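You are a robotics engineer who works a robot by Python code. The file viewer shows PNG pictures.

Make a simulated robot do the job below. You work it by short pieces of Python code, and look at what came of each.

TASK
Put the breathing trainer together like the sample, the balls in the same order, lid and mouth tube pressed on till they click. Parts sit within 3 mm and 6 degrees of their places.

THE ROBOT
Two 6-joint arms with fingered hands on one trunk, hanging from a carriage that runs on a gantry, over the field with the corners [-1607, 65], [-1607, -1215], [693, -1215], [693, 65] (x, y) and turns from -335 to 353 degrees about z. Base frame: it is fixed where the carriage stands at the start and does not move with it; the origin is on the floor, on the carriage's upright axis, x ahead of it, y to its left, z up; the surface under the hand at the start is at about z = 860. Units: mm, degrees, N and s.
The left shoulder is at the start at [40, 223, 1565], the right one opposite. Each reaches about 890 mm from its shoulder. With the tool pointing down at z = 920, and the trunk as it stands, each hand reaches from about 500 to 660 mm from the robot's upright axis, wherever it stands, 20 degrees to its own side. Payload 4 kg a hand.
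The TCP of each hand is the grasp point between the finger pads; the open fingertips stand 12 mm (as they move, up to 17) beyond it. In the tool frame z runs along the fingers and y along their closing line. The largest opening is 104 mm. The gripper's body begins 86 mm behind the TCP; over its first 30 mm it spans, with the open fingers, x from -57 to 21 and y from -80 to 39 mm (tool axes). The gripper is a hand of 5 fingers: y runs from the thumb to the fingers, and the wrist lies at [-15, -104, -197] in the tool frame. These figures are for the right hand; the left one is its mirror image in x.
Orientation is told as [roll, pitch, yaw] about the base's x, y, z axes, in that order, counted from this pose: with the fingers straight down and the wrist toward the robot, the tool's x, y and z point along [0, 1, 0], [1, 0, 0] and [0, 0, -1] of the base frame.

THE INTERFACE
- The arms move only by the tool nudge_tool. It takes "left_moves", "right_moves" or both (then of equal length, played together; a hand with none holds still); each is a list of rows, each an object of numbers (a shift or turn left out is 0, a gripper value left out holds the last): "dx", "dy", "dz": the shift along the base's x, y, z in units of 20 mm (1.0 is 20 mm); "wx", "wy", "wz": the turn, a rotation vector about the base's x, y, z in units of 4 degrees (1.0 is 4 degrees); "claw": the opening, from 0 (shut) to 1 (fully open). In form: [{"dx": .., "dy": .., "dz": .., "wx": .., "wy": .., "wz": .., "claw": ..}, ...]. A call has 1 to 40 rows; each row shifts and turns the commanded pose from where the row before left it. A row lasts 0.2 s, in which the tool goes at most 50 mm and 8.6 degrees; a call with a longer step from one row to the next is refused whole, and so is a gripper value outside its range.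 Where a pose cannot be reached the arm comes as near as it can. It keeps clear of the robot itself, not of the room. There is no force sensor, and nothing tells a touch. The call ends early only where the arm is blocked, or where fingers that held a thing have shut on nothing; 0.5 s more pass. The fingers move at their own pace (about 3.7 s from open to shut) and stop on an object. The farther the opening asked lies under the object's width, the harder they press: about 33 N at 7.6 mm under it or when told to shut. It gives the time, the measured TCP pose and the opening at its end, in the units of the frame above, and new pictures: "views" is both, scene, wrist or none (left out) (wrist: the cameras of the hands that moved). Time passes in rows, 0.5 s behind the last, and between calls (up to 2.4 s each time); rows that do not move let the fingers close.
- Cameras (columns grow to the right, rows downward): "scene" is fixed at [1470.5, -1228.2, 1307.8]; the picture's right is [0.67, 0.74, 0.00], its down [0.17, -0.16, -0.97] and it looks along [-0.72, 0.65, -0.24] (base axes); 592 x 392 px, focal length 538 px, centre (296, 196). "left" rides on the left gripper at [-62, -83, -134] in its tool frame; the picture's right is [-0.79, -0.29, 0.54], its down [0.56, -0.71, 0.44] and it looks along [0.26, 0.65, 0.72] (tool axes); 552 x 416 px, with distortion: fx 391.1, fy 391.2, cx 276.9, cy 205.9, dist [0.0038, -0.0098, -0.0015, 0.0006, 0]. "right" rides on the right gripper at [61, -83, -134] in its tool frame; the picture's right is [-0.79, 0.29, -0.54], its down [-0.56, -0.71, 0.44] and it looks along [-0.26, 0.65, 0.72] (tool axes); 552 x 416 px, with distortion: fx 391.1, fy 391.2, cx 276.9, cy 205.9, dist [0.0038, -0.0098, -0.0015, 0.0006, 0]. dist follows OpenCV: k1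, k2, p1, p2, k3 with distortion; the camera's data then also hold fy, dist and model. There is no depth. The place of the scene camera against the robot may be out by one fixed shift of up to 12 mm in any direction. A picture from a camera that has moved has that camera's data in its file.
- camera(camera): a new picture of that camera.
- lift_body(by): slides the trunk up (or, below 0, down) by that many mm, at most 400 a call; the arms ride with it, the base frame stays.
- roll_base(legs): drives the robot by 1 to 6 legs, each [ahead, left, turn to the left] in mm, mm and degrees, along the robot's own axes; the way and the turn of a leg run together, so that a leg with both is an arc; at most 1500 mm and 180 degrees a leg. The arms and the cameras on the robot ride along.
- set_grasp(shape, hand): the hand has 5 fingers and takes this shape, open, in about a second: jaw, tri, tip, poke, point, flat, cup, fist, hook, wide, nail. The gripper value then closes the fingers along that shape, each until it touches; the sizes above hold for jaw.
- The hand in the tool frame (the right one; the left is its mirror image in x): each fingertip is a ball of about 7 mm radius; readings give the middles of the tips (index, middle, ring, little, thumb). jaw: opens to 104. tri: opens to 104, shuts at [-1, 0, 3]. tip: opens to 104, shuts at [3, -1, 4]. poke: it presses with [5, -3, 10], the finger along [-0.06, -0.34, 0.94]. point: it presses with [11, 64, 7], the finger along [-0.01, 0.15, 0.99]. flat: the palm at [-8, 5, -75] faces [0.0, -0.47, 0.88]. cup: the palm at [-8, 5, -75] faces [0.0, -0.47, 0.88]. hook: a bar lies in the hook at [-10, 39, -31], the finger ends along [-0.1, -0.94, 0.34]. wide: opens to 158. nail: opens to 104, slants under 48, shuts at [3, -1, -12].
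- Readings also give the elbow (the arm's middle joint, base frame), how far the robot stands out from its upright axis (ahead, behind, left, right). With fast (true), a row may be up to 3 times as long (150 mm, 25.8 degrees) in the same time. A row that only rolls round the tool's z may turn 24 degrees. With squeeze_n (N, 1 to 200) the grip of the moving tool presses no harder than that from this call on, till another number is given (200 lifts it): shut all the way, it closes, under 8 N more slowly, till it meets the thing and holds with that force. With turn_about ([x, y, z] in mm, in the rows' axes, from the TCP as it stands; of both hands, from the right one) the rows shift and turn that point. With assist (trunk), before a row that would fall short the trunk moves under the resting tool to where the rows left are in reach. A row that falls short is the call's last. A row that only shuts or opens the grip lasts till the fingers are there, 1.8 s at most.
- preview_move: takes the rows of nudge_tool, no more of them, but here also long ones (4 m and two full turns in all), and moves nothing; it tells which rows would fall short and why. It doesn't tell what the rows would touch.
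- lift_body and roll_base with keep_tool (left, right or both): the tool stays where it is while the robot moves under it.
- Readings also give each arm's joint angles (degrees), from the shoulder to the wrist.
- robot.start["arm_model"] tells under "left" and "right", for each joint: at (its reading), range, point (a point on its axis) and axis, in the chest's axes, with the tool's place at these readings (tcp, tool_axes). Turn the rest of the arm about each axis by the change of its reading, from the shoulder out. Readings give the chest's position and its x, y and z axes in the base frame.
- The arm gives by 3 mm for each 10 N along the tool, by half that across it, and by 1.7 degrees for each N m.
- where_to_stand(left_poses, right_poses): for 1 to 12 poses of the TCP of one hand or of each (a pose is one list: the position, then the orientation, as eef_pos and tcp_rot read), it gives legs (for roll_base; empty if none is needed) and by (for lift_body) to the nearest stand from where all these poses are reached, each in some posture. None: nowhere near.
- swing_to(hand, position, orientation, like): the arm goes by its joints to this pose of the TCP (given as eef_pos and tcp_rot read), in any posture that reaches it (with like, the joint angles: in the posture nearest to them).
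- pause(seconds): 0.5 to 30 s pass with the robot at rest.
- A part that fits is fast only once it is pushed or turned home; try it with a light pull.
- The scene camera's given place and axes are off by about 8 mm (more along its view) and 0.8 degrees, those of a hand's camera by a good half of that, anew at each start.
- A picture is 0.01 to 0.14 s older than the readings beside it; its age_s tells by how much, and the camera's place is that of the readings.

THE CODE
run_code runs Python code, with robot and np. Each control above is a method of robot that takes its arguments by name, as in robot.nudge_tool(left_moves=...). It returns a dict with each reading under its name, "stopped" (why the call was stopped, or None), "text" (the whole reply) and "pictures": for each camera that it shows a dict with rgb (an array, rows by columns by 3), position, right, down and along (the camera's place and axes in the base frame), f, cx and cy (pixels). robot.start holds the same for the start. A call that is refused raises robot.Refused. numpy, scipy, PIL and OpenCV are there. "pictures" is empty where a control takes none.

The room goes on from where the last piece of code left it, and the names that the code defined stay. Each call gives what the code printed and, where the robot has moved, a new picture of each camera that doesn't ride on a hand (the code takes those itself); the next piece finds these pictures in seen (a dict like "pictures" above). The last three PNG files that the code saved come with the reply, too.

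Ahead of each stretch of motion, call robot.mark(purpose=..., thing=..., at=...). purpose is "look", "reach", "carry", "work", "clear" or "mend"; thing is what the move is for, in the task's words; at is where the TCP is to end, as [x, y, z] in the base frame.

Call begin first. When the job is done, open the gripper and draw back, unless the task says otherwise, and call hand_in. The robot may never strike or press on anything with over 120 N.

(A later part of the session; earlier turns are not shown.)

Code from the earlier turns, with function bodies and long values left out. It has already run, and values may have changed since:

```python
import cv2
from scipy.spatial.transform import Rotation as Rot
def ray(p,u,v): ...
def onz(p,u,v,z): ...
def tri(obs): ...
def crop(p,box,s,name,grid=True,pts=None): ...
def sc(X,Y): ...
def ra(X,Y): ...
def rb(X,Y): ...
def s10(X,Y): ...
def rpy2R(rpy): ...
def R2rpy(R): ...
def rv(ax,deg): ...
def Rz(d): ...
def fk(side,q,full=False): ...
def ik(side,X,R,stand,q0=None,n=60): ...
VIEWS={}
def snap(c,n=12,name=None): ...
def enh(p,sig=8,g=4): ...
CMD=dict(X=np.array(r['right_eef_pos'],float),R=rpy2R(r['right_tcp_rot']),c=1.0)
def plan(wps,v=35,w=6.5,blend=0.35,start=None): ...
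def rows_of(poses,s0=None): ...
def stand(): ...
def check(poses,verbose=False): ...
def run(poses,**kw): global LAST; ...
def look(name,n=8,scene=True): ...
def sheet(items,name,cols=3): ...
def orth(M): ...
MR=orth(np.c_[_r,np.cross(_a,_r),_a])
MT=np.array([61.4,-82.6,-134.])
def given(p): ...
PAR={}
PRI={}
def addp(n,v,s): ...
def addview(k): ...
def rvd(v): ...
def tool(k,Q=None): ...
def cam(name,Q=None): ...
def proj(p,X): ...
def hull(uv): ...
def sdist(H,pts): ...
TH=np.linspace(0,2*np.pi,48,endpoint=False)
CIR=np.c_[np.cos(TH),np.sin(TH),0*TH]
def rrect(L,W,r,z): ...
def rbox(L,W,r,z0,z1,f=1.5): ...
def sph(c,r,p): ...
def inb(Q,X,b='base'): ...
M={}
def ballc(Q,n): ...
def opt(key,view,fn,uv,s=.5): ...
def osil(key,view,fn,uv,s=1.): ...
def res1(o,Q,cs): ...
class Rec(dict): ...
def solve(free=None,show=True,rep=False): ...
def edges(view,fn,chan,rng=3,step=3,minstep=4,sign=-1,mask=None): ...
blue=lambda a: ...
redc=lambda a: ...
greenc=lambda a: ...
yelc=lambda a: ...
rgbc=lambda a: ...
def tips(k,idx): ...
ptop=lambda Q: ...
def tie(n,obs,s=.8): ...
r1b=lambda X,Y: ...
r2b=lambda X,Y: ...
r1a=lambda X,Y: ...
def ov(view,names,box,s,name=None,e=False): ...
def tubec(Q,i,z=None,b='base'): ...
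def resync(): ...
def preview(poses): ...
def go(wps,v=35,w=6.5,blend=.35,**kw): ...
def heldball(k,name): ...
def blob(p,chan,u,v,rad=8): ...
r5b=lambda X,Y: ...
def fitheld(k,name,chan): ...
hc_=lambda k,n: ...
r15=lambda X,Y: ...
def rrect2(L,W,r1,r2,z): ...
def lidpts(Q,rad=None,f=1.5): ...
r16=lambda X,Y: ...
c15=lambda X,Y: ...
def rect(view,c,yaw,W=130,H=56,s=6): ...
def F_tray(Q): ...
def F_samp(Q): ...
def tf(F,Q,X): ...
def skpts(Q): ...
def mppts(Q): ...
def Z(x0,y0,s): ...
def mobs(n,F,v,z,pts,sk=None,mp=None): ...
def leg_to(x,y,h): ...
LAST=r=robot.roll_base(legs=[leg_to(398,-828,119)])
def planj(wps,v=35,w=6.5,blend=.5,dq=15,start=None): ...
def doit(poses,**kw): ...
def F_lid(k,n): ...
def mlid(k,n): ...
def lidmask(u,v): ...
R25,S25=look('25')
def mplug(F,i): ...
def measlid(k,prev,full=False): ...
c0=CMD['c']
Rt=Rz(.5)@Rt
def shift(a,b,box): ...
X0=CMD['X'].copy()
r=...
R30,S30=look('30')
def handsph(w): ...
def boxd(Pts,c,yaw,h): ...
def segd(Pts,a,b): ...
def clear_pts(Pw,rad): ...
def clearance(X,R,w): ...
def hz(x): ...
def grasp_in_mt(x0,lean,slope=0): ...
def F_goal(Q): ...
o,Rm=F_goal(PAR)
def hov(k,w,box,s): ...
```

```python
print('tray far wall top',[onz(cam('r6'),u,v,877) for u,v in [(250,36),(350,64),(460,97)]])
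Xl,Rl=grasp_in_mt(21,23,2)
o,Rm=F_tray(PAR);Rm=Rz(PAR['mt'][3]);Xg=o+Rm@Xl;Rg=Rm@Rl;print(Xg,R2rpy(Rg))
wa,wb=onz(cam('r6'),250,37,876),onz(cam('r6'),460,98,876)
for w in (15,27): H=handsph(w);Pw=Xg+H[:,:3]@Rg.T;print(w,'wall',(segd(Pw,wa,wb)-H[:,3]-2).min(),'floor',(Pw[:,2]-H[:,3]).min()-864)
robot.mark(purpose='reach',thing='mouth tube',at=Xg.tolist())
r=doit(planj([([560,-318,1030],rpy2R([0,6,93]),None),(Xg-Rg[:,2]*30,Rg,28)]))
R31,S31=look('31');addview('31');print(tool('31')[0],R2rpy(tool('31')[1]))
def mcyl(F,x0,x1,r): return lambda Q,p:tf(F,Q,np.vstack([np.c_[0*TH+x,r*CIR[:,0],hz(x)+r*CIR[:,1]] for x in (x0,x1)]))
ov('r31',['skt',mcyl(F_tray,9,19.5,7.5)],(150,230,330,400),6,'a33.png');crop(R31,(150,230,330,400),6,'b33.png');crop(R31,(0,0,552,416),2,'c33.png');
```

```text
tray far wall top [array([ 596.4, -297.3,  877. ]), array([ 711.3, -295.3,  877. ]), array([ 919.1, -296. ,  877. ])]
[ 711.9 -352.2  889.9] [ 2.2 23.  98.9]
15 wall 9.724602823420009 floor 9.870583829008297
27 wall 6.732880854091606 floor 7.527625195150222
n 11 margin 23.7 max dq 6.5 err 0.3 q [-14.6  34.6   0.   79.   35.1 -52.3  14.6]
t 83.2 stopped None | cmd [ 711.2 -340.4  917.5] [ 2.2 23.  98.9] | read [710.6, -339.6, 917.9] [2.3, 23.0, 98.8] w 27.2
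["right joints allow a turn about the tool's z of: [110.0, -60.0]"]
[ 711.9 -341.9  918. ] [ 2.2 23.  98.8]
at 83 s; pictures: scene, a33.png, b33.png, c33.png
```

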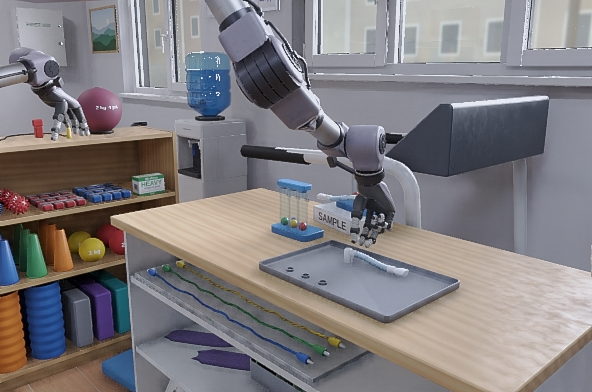

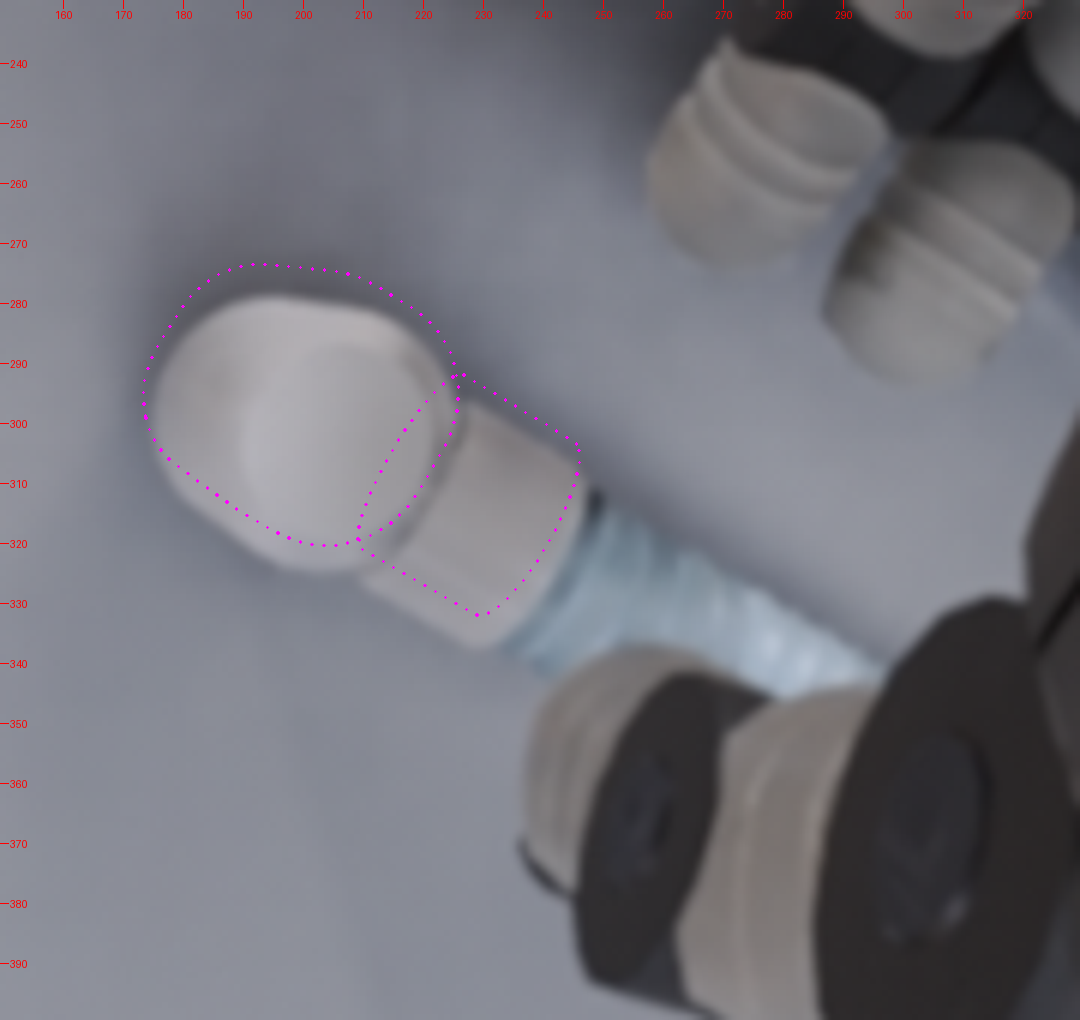

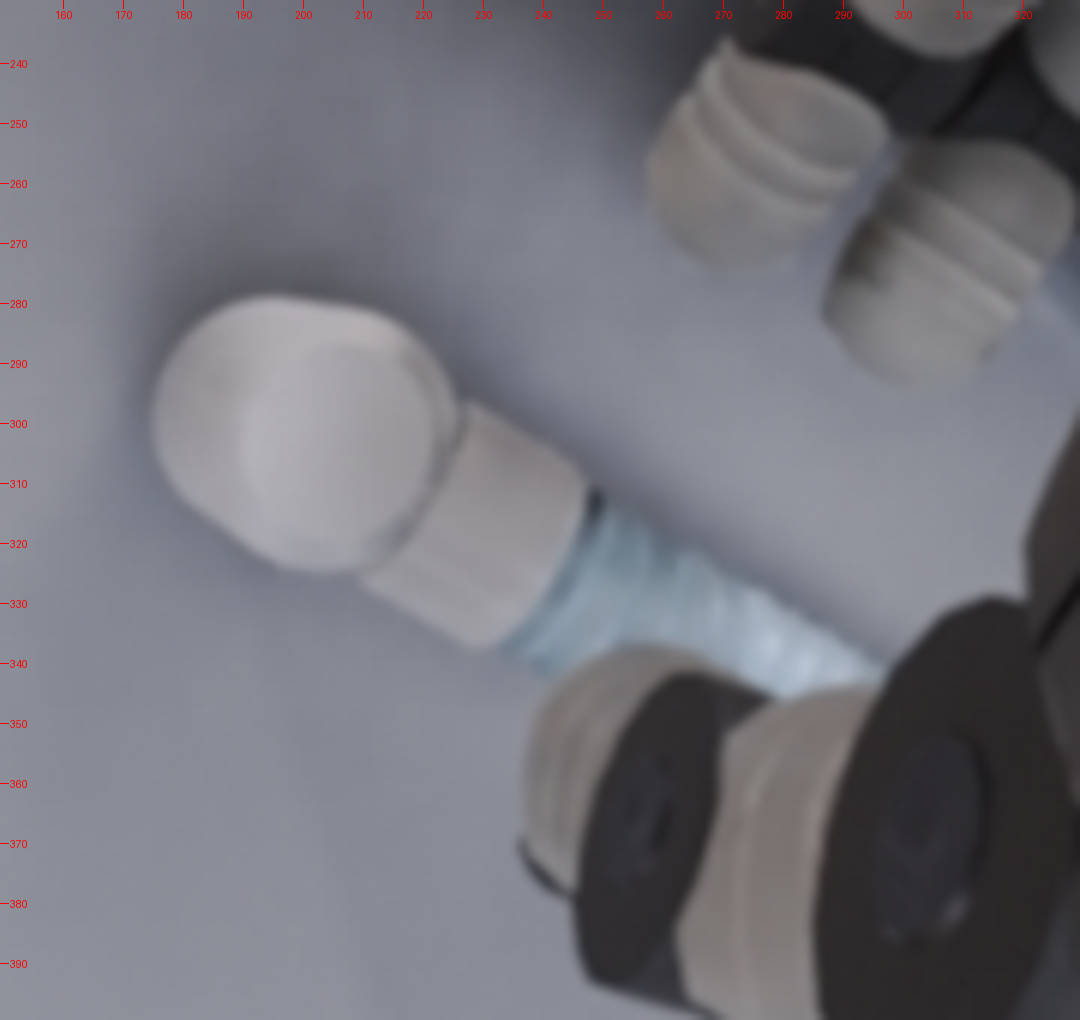

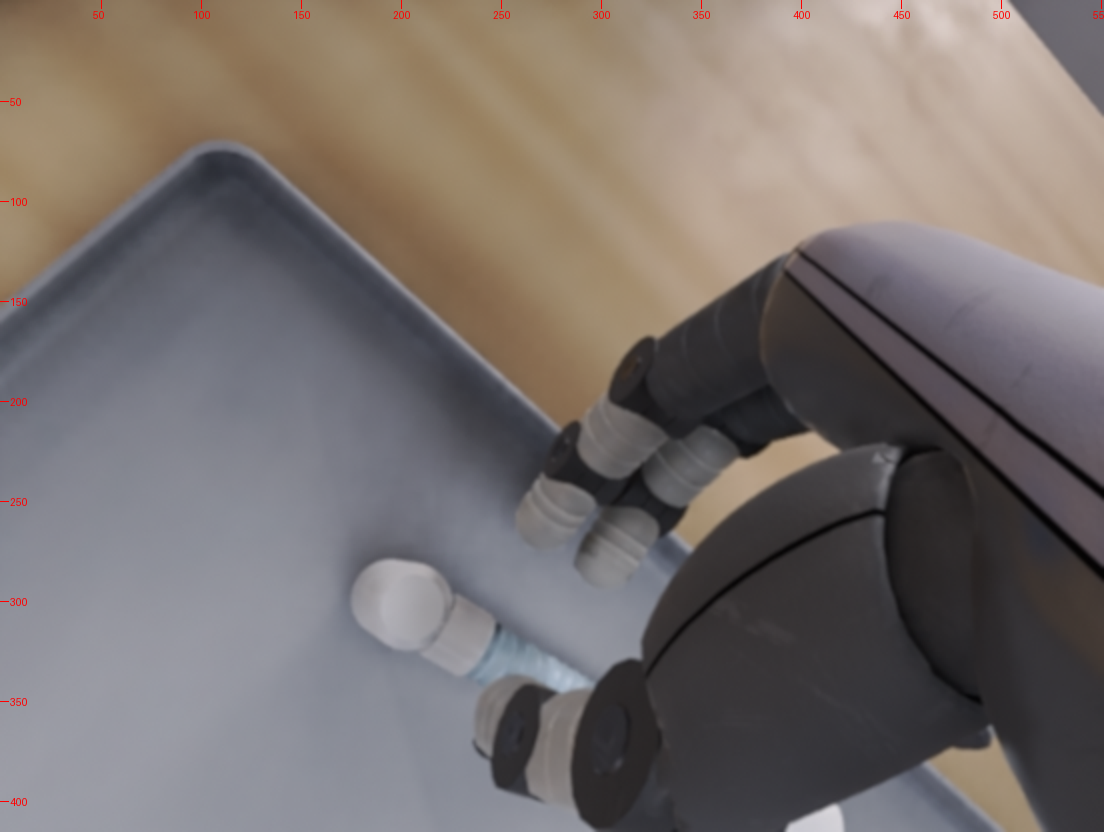

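```python
def toolavg(k):
    v=VIEWS['r'+k];o,C=given(v);R=C@MR.T;rd=v['rd'];v['tool']=((o-R@MT+rd['right_eef_pos'])/2,orth(R+rpy2R(rd['right_tcp_rot'])))
def addview(k): addp('v'+k,np.zeros(6),[.6,.6,.6,.12,.12,.12]);toolavg(k)
for n in list(PAR):
    if n[0]=='v' and n[1:].isdigit(): addview(n[1:])
addp('skc',[9.7,30],2)
def skpts(Q): r,h=Q['skc'];return np.vstack([CIR*r,CIR*r+[0,0,h-2],CIR*(r-.6)+[0,0,h-.6],CIR*(r-2)+[0,0,h]])
addp('col',[7.6,19.5],1)
def mcol(F): return lambda Q,p:tf(F,Q,np.vstack([np.c_[0*TH+x,Q['col'][0]*CIR[:,0],Q['hj'][1]+Q['col'][0]*CIR[:,1]] for x in (5,Q['col'][1])]))
z=Z(150,230,6)
osil('skt','r31',M['skt'],[z(*q) for q in [(152,410),(175,345),(225,306),(280,295),(360,307),(420,338),(455,390),(320,573),(265,560),(200,517),(165,470)]],.8)
osil('col','r31',mcol(F_tray),[z(*q) for q in [(480,405),(530,433),(570,460),(365,588),(420,620),(465,645)]],.8)
solve(show=['hc','sc','tz','base2','port','wl','slid','skc','col','hj','mt','mtp','smt','v31'])
print(tool('31')[0],CMD['X'])
sheet([ov('r31',['skt',mcol(F_tray)],(150,250,280,370),5),ov('r11',['skt','mpt',mcol(F_tray)],(310,10,430,80),7)],'a34.png',2)
```

```text
hc [3.05, 7.37, 1.93, 0.11, 0.25, -0.03] +- [0.31, 0.3, 0.39, 0.07, 0.07, 0.07]
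sc [-7.53, 3.17, -12.29, 0.14, 0.19, 0.1] +- [1.8, 1.86, 1.79, 0.07, 0.08, 0.08]
tz [861.0] +- [0.39]
base2 [453.3, -293.81, 1.61] +- [0.59, 0.58, 0.33]
port [-40.11, 25.07, 5.58, 31.47] +- [0.18, 0.25, 0.21, 0.45]
wl [-0.08, 0.2, 0.92, 0.84, 0.41, 0.12] +- [0.33, 0.36, 0.61, 0.91, 0.6, 0.37]
slid [-0.12, 0.0, 0.35] +- [0.38, 0.1, 0.36]
skc [9.87, 29.78] +- [0.12, 0.37]
col [8.02, 19.5] +- [0.15, 1.0]
hj [19.54, 23.32, 103.1, 8.1, 145.23] +- [0.55, 0.54, 0.52, 0.83, 0.42]
mt [691.66, -355.8, 863.78, 7.93] +- [0.5, 0.41, 0.58, 0.24]
mtp [0.16, 0.04] +- [0.38, 0.4]
smt [17.8, 0.29] +- [0.37, 0.42]
v31 [-0.49, 0.43, -0.04, 0.01, 0.02, -0.0] +- [0.44, 0.38, 0.59, 0.12, 0.12, 0.12]
[ 710.8 -340.3  917.9] [ 711.2 -340.4  917.5]
at 83 s; pictures: a34.png
```

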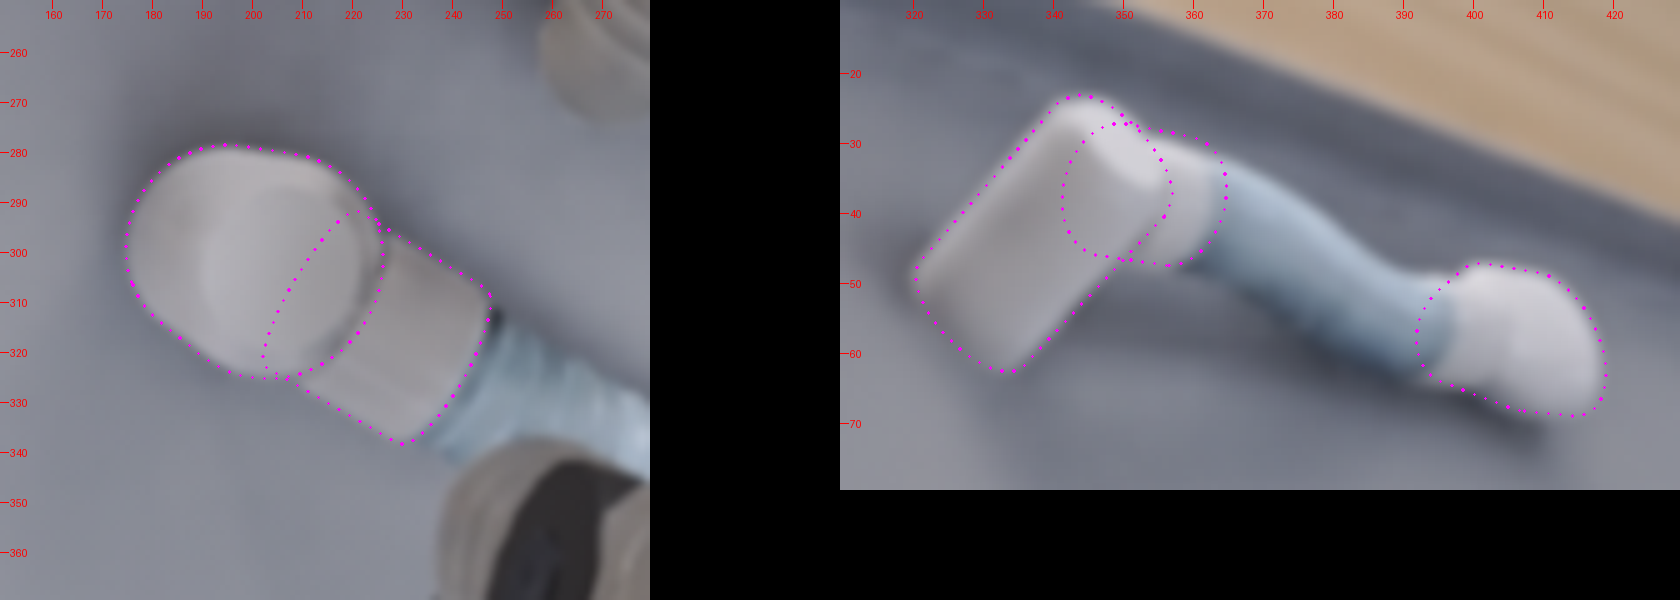

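```python
Xl,Rl=grasp_in_mt(18,23,2)
o,_=F_tray(PAR);Rm=Rz(PAR['mt'][3]);Xg=o+Rm@Xl;Rg=Rm@Rl
r=go([(Xg+[.3,0,-.3],Rg,None)],v=14)
R32,S32=look('32');addview('32')
lum=lambda a:a.mean(-1)
def addsk(k,F,tag,rg):
    v='r'+k;p=cam(v);fs=lambda Q,p:tf(F,Q,skpts(Q));fc=mcol(F)
    Hc=hull(proj(p,fc(PAR,p)));Hs=hull(proj(p,fs(PAR,p)))
    e=edges(v,fs,rgbc,rg,4,7,mask=lambda u,v:sdist(Hc,np.array([[u,v]]))[0]>3 and u<250 and not(u>238 and v>312))
    osil('sk'+tag,v,fs,e,1.);return fs,fc
for rg in (6,2.5): addsk('32',F_tray,'t',rg);solve(['mt','v32'],show=rg<3)
X,R=tool('32');o,_=F_tray(PAR);e=o+Rm@Xl-X;print('error',e,r['right_fingertips'])
sheet([ov('r32',['skt',mcol(F_tray)],(180,220,340,380),5),ov('s32',['skt','mpt'],(330,215,420,285),10)],'a35.png',2)
```

```text
n 5 margin 51.5 max dq 1.6 err 0.3 q [-13.2  31.4   0.   73.8  33.6 -49.   11.8]
t 84.5 stopped None | cmd [ 709.8 -352.6  889.8] [ 2.2 23.  98.8] | read [708.7, -352.0, 890.6] [2.2, 23.0, 98.8] w 27.2
["right joints allow a turn about the tool's z of: [110.0, -50.0]"]
mt [691.72, -355.78, 863.74, 7.92] +- [0.17, 0.1, 0.2, 0.18]
v32 [-0.53, -0.39, 0.1, -0.0, 0.0, 0.0] +- [0.23, 0.16, 0.58, 0.12, 0.12, 0.12]
error [ 2.1  0.5 -0.2] [[6.5, 21.1, 4.9], [-9.8, 20.5, 4.5], [-26.1, -6.9, -54.6], [-42.2, -10.1, -60.8], [0.1, -21.8, 3.2]]
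at 84 s; pictures: scene, a35.png
```

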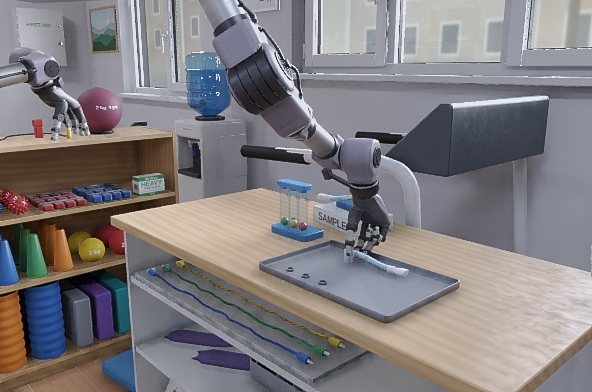

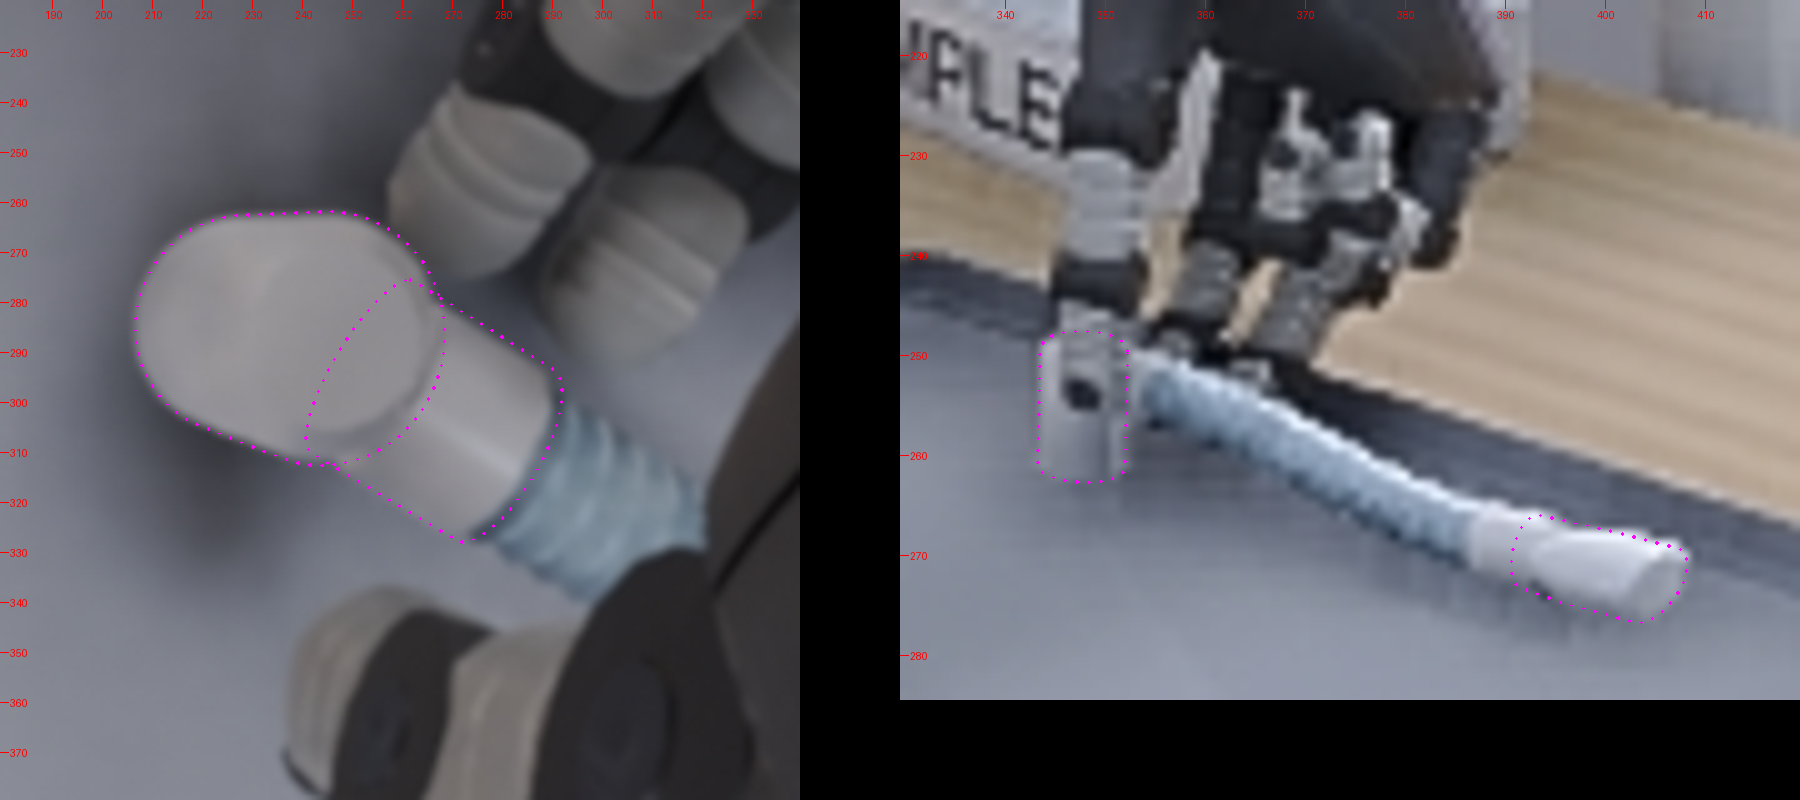

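```python
Xg=CMD['X']+[2.1,.5,0.1]
r=run([(Xg,Rg,24/104),(Xg,Rg,20/104),(Xg,Rg,16/104),(Xg,Rg,9.5/104)],squeeze_n=18)
R33,S33=look('33');addview('33');print(r['right_fingertips'])
RMT=Rl.T.copy();OMT=-Rl.T@Xl;GP=np.array([18,0,23.4])
def F_held(k,n):
    def F(Q):
        X,R=tool(k,Q);D=rvd(Q[n][3:]);return X+R@(OMT+RMT@(Q[n][:3]+GP-D@GP)),R@RMT@D
    return F
def hose(F,x0,x1): return mcyl(F,x0,x1,7)
def addheld(k,n,rg,scene=True):
    F=F_held(k,n);fs,fc=addsk(k,F,'h',rg);p=cam('r'+k)
    # the collar's two long sides
    a,b=proj(p,tf(F,PAR,[[10.5,0,23.3],[17.5,0,23.3]]));t=lambda u,v:(np.array([u,v])-a)@(b-a)/((b-a)@(b-a))
    e=edges('r'+k,fc,rgbc,min(rg,3),3,7,mask=lambda u,v:0<t(u,v)<1 and v<314)
    if len(e): osil('colh','r'+k,fc,e,1.2)
    fm=lambda Q,p:tf(F,Q,mppts(Q));ps=cam('s'+k);uj=proj(ps,tf(F,PAR,[124,0,8]))[0,0]
    if scene:
        e=edges('s'+k,fm,lum,min(rg,3),2,10,mask=lambda u,v:u>uj)
        if len(e): osil('mph','s'+k,fm,e,.8)
    return [fs,fc,fm,hose(F,20,40),hose(F,85,103)]
addp('m33',np.zeros(6),[1.5,1.5,1,5,3,4])
for rg in (7,4,2.5): L=addheld('33','m33',rg);solve(['m33'],show=rg<3)
sheet([ov('r33',L[:2]+L[3:4],(180,220,340,380),5),ov('s33',L,(330,215,420,285),10)],'a36.png',2)
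```

```text
t 86.5 stopped None | cmd [ 711.9 -352.1  889.9] [ 2.2 23.  98.8] | read [710.7, -351.4, 889.9] [2.2, 23.0, 98.8] w 14.1
["right joints allow a turn about the tool's z of: [100.0, -50.0]"]
[[7.5, 12.7, 3.4], [-10.5, 13.0, 3.1], [-26.7, -7.9, -60.6], [-41.8, -10.1, -67.8], [0.0, -12.2, 1.5]]
m33 [-0.6, 0.04, -0.7, -0.63, -1.34, -1.21] +- [0.18, 0.26, 0.86, 0.52, 0.49, 0.75]
at 86 s; pictures: scene, a36.png
```

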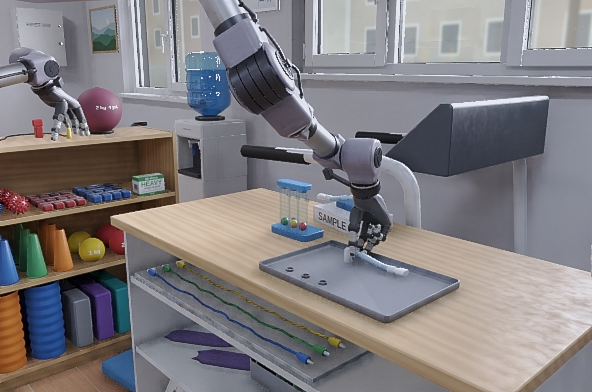

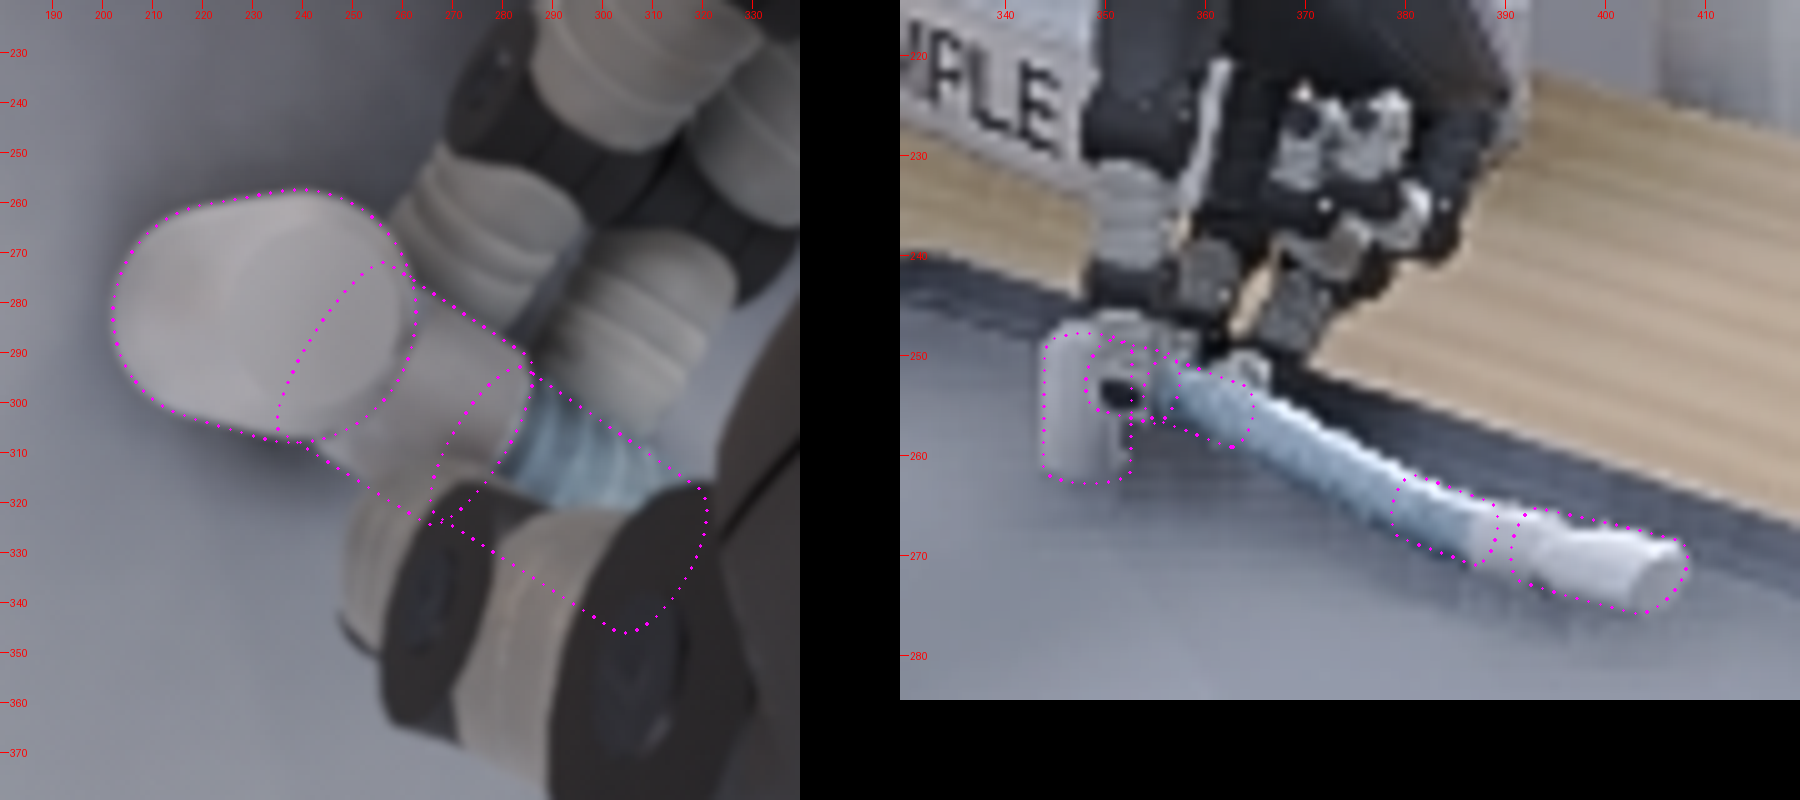

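```python
def tool_for(o,Rm,n):
    D=rvd(PAR[n][3:]);R=Rm@(RMT@D).T;return o-R@(OMT+RMT@(PAR[n][:3]+GP-D@GP)),R
og,Rmg=F_goal(PAR);Xt,Rt=tool_for(og,Rmg,'m33')
robot.mark(purpose='carry',thing='mouth tube',at=Xt.tolist())
r=go([(CMD['X']+[-2,1,24],None,None)],v=9)
R34,S34=look('34');addview('34');print(r['right_fingertips'])
addp('m34',PAR['m33'],[1.,1.,1,5,4,3])
for rg in (7,4,3,2.5): L=addheld('34','m34',rg);solve(['m34'],show=rg<3)
sheet([ov('r34',L[:2]+L[3:4],(180,220,340,380),5),ov('s34',L,(330,205,420,275),10)],'a37.png',2)
def mtsph(X,R,n):
    D=rvd(PAR[n][3:]);o=X+R@(OMT+RMT@(PAR[n][:3]+GP-D@GP));Rm=R@RMT@D
    A=np.array([[0,0,10,10],[0,0,20,10]]+[[x,0,hz(x),8] for x in range(15,120,10)]+[[x,y,8,7.5] for x in (128,141) for y in (-6.5,6.5)])
    return o+A[:,:3]@Rm.T,A[:,3]
Xt,Rt=tool_for(og,Rmg,'m34')
poses=planj([([640,-285,962],Rz(2)@CMD['R'],None),([530,-248,962],Rz(-6)@Rt,None),(Xt+[3,7,52],Rt,None),(Xt+[0,0,22],Rt,None)],v=30)
for X,R,c in poses: print(X,clearance(X,R,15),min(clear_pts(*mtsph(X,R,'m34')).values()))
```

```text
n 5 margin 49.8 max dq 2.1 err 0.2 q [-16.2  34.1   0.   80.1  34.2 -51.6  15.6]
t 87.9 stopped None | cmd [ 709.9 -351.1  913.9] [ 2.2 23.  98.8] | read [709.1, -351.0, 914.0] [2.2, 23.0, 98.8] w 13.6
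["right joints allow a turn about the tool's z of: [120.0, -60.0]"]
[[7.0, 14.2, 2.4], [-10.5, 13.0, 3.1], [-27.0, -5.8, -66.0], [-43.2, -6.8, -69.8], [0.5, -11.2, 2.7]]
m34 [-0.4, 0.2, -1.76, -1.52, -0.44, -0.67] +- [0.17, 0.24, 0.83, 0.53, 0.47, 0.71]
[ 704.3 -345.8  917.8] {'tubes': 165.2, 'lid': 148.0, 'base': 162.2, 'plinth': 137.2, 'smouth': 187.1, 'samp': 201.7} 156.5
[ 690.7 -332.9  927.1] {'tubes': 155.7, 'lid': 138.2, 'base': 152.4, 'plinth': 120.5, 'smouth': 169.5, 'samp': 183.1} 143.7
[ 672.2 -315.5  939.8] {'tubes': 145.8, 'lid': 128.5, 'base': 140.6, 'plinth': 100.5, 'smouth': 145.7, 'samp': 158.1} 129.2
[ 651.8 -299.1  950.5] {'tubes': 130.4, 'lid': 120.9, 'base': 126.9, 'plinth': 83.0, 'smouth': 121.6, 'samp': 133.3} 107.0
[ 628.6 -284.8  957.9] {'tubes': 113.7, 'lid': 105.8, 'base': 111.4, 'plinth': 68.8, 'smouth': 97.5, 'samp': 109.9} 86.7
[ 603.1 -273.   961.5] {'tubes': 93.7, 'lid': 89.4, 'base': 95.0, 'plinth': 57.7, 'smouth': 76.3, 'samp': 90.7} 71.3
[ 576.4 -263.6  962. ] {'tubes': 73.0, 'lid': 64.6, 'base': 80.4, 'plinth': 48.9, 'smouth': 60.0, 'samp': 73.5} 56.7
[ 549.1 -256.2  961.9] {'tubes': 50.4, 'lid': 40.0, 'base': 70.5, 'plinth': 46.7, 'smouth': 46.6, 'samp': 63.8} 39.0
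[ 521.1 -252.1  961.4] {'tubes': 30.1, 'lid': 18.2, 'base': 68.0, 'plinth': 47.2, 'smouth': 41.2, 'samp': 56.4} 27.4
[ 492.8 -251.5  960.8] {'tubes': 16.0, 'lid': 10.6, 'base': 67.5, 'plinth': 49.2, 'smouth': 39.0, 'samp': 60.7} 26.5
[ 464.5 -253.6  959.8] {'tubes': 16.4, 'lid': 9.3, 'base': 66.4, 'plinth': 53.1, 'smouth': 39.3, 'samp': 68.0} 23.7
[ 437.1 -256.7  955.8] {'tubes': 11.9, 'lid': 7.1, 'base': 62.1, 'plinth': 55.0, 'smouth': 38.9, 'samp': 76.0} 20.7
[ 430.7 -261.4  937.2] {'tubes': 10.0, 'lid': 2.5, 'base': 43.0, 'plinth': 43.7, 'smouth': 35.6, 'samp': 81.8} 11.0
[ 429.9 -263.4  928.8] {'tubes': 8.3, 'lid': 0.7, 'base': 34.4, 'plinth': 39.0, 'smouth': 35.9, 'samp': 83.9} 9.7
at 88 s; pictures: scene, a37.png
```

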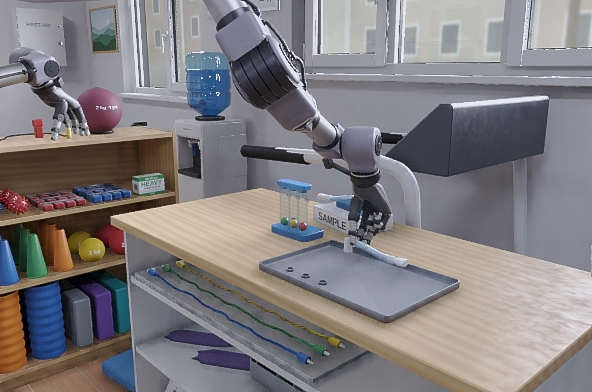

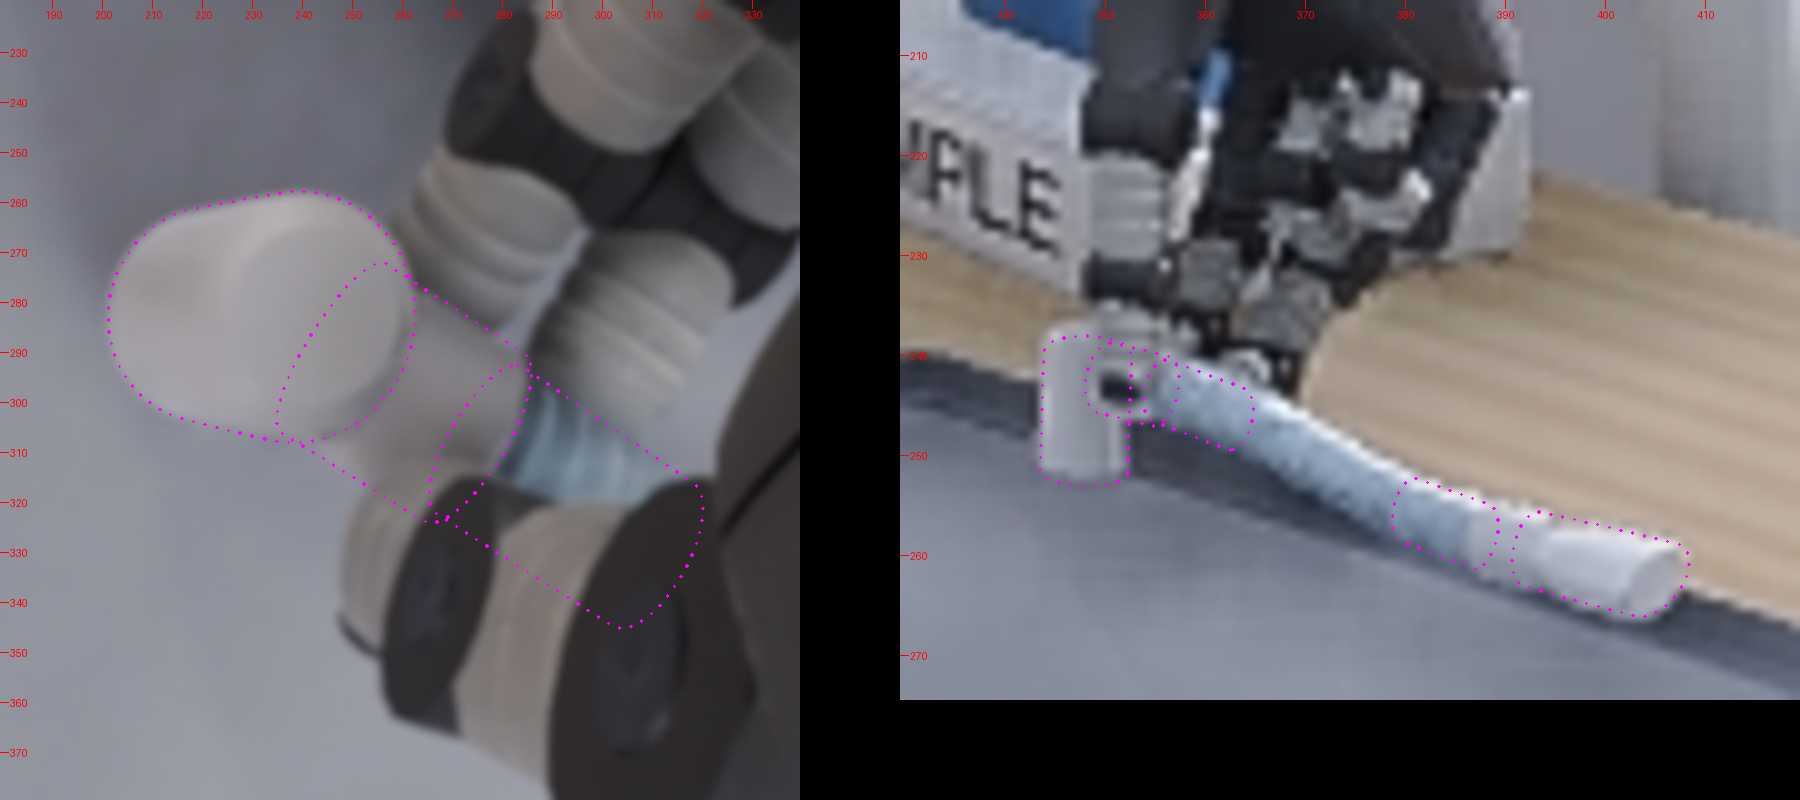

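```python
Rh=Rmg@rv([1,0,0],-2.0)
def TP(dx,dy,dz,dyaw=0,Rm=None): return tool_for(og+[dx,dy,dz],Rz(dyaw)@(Rh if Rm is None else Rm),'m34')
poses=planj([([640,-280,960],Rz(2)@CMD['R'],None),(*TP(100,25,52,-6),None),(*TP(4,14,46,-2.5),None),(*TP(0,2,19.5,-1),None)],v=28)
for X,R,c in poses[7:]: print(X,clearance(X,R,15),clear_pts(*mtsph(X,R,'m34')))
assert min(min(clearance(X,R,15).values()) for X,R,c in poses)>4
r=doit(poses)
def measmt(k,prev,movebase=False):
    Rk,Sk=look(k);addview(k);n='m'+k
    addp(n,PAR[prev],[.7,.7,.6,3,2,2]);PRI['v'+k][1][:3]=.7
    for rg in (6,3,2.5):
        L=addheld(k,n,min(rg,4));p=cam('r'+k);Hs=hull(proj(p,L[0](PAR,p)));Hl=hull(proj(p,M['wl'](PAR,p)))
        osil('base2','r'+k,M['base2'],edges('r'+k,M['base2'],rgbc,rg,8,15,mask=lambda u,v:u<245 and sdist(Hs,np.array([[u,v]]))[0]>8 and sdist(Hl,np.array([[u,v]]))[0]>12),1.2)
        solve([n,'v'+k]+(['base2'] if movebase else []),show=rg<3)
    o,Rm=F_held(k,n)(PAR);og,Rmg=F_goal(PAR);rot=Rot.from_matrix(Rmg.T@Rm).as_rotvec(degrees=True)
    print('tool',tool(k)[0],R2rpy(tool(k)[1]),'foot',o,'to go',og-o,'rot err',rot,LAST['right_fingertips'],clearance(*tool(k),15))
    pt=lambda Q,p:inb(Q,[Q['port'][0],Q['port'][1],Q['port'][3]],'base2')+CIR*Q['port'][2]
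    sheet([ov('r'+k,L[:2]+L[3:4]+['base2',pt],(130,200,340,400),4),ov('s'+k,L+['base2'],(260,160,365,245),10)],'mt%s.png'%k,2)
    crop(Rk,(0,0,552,416),2,'full%s.png'%k);crop(Sk,(260,150,365,245),11,'sc%s.png'%k)
    return og-o,rot
d,rot=measmt('35','m34',True)
```

```text
[ 566.1 -252.8  959.1] {'tubes': 67.0, 'lid': 56.9, 'base': 74.1, 'plinth': 40.9, 'smouth': 45.3, 'samp': 60.2} {'tubes': 53.8, 'lid': 55.8, 'base': 58.2, 'plinth': 56.0, 'smouth': 94.6, 'samp': 122.8}
[ 540.6 -246.4  958.5] {'tubes': 48.5, 'lid': 37.1, 'base': 66.5, 'plinth': 39.8, 'smouth': 35.1, 'samp': 50.2} {'tubes': 40.9, 'lid': 47.0, 'base': 51.5, 'plinth': 43.3, 'smouth': 83.2, 'samp': 110.6}
[ 514.6 -243.4  957.5] {'tubes': 32.8, 'lid': 22.5, 'base': 65.5, 'plinth': 39.7, 'smouth': 30.3, 'samp': 46.9} {'tubes': 33.9, 'lid': 46.9, 'base': 50.6, 'plinth': 32.5, 'smouth': 73.9, 'samp': 100.9}
[ 488.3 -243.7  956.2] {'tubes': 23.2, 'lid': 19.6, 'base': 64.2, 'plinth': 41.0, 'smouth': 28.6, 'samp': 52.0} {'tubes': 34.9, 'lid': 48.0, 'base': 49.2, 'plinth': 26.0, 'smouth': 66.5, 'samp': 87.6}
[ 462.2 -246.3  954.5] {'tubes': 23.3, 'lid': 17.9, 'base': 62.2, 'plinth': 43.9, 'smouth': 28.9, 'samp': 59.5} {'tubes': 31.3, 'lid': 47.8, 'base': 47.5, 'plinth': 20.9, 'smouth': 55.7, 'samp': 80.9}
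[ 437.2 -250.2  949.8] {'tubes': 19.0, 'lid': 14.8, 'base': 56.8, 'plinth': 45.0, 'smouth': 28.9, 'samp': 68.0} {'tubes': 27.2, 'lid': 49.3, 'base': 42.7, 'plinth': 17.1, 'smouth': 52.0, 'samp': 80.7}
[ 430.8 -257.6  933.5] {'tubes': 14.4, 'lid': 8.3, 'base': 39.5, 'plinth': 36.7, 'smouth': 30.3, 'samp': 76.3} {'tubes': 20.0, 'lid': 60.0, 'base': 26.4, 'plinth': 8.4, 'smouth': 61.2, 'samp': 86.8}
[ 429.7 -260.7  926.3] {'tubes': 11.5, 'lid': 5.5, 'base': 31.9, 'plinth': 33.8, 'smouth': 31.8, 'samp': 79.5} {'tubes': 16.9, 'lid': 65.7, 'base': 19.2, 'plinth': 9.4, 'smouth': 66.2, 'samp': 89.3}
n 15 margin 27.5 max dq 3.8 err 0.1 q [ 18.7   4.5   0.   57.8   5.3 -62.9   6.8]
t 91.4 stopped None | cmd [ 429.7 -260.7  926.3] [  2.7  23.5 110.1] | read [428.5, -260.8, 927.7] [2.8, 23.3, 110.1] w 13.7
["right joints allow a turn about the tool's z of: [60.0, -50.0]"]
m35 [-0.98, 0.22, -1.89, -1.27, -2.86, -3.01] +- [0.18, 0.22, 0.56, 0.56, 0.46, 0.78]
v35 [0.12, 0.19, -0.03, 0.01, -0.02, 0.02] +- [0.22, 0.22, 0.56, 0.12, 0.12, 0.12]
base2 [453.3, -293.83, 1.55] +- [0.13, 0.1, 0.18]
tool [ 428.7 -260.7  927.1] [  2.8  23.3 110.1] foot [ 411.7 -266.8  898.1] to go [  0.9  -3.  -19.5] rot err [-1.6 -2.3 -3.3] [[6.1, 14.6, 4.3], [-10.3, 11.5, 3.2], [-27.0, -5.8, -66.0], [-43.2, -6.8, -69.8], [1.0, -11.2, 1.6]] {'tubes': 11.1, 'lid': 5.4, 'base': 32.8, 'plinth': 34.5, 'smouth': 31.9, 'samp': 79.7}
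at 91 s; pictures: scene, full35.png, sc35.png
```

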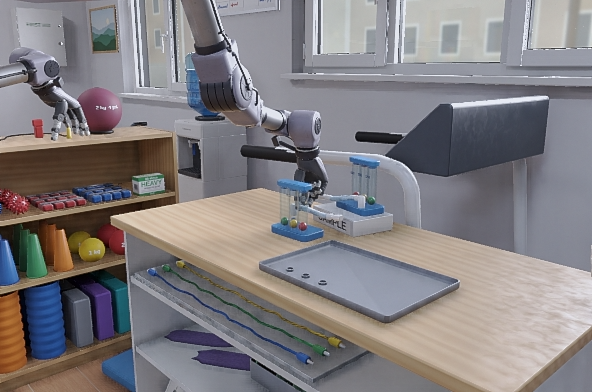

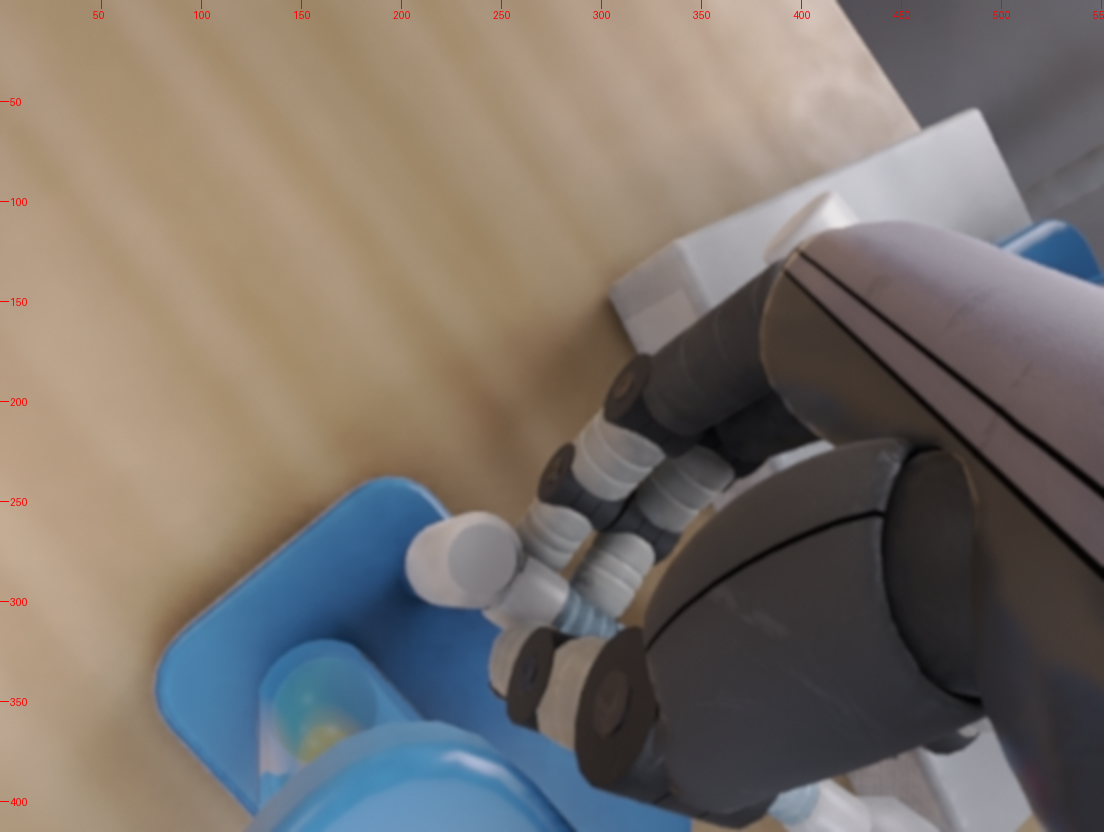

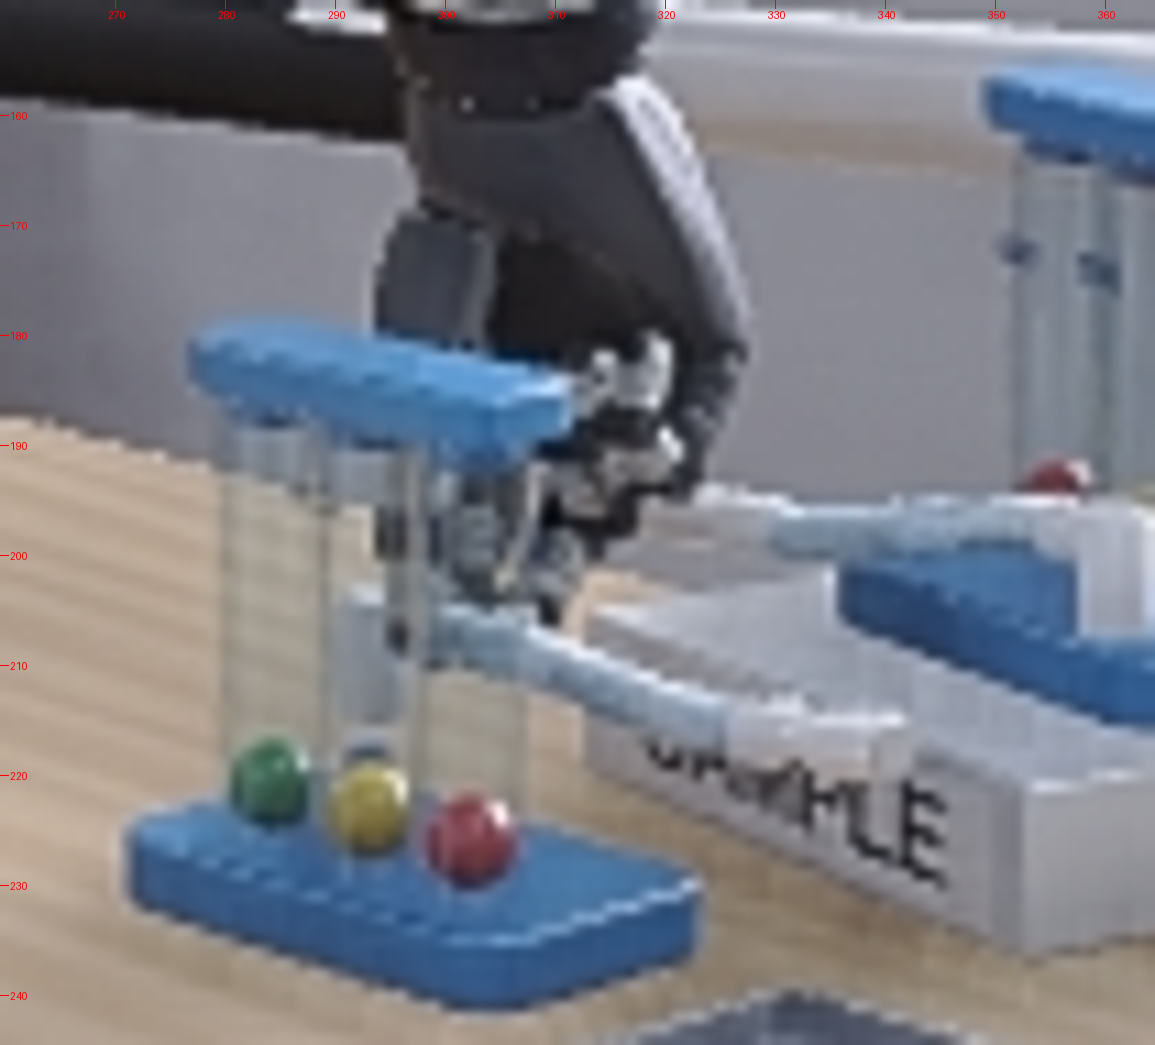

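```python
F=F_held('35','m34');L=[lambda Q,p:tf(F,Q,skpts(Q)),mcol(F),lambda Q,p:tf(F,Q,mppts(Q)),hose(F,20,40),hose(F,85,103)]
F2=F_held('35','m35');L2=[lambda Q,p:tf(F2,Q,skpts(Q)),mcol(F2),lambda Q,p:tf(F2,Q,mppts(Q)),hose(F2,20,40),hose(F2,85,103)]
sheet([ov('r35',L,(360,356,480,416),7),ov('r35',L2,(360,356,480,416),7),(VIEWS['r35'],(360,356,480,416),7),(VIEWS['r34'],(360,356,480,416),7),(VIEWS['r33'],(360,356,480,416),7),ov('r32',['mpt',hose(F_tray,85,103)],(360,356,480,416),7)],'a38.png',2)
sheet([ov('r35',L2,(190,240,320,330),7),(VIEWS['r35'],(190,240,320,330),7),ov('s35',L,(280,195,350,235),13),ov('s35',L2,(280,195,350,235),13)],'b38.png',2)
```

```text
at 91 s; pictures: a38.png, b38.png
```

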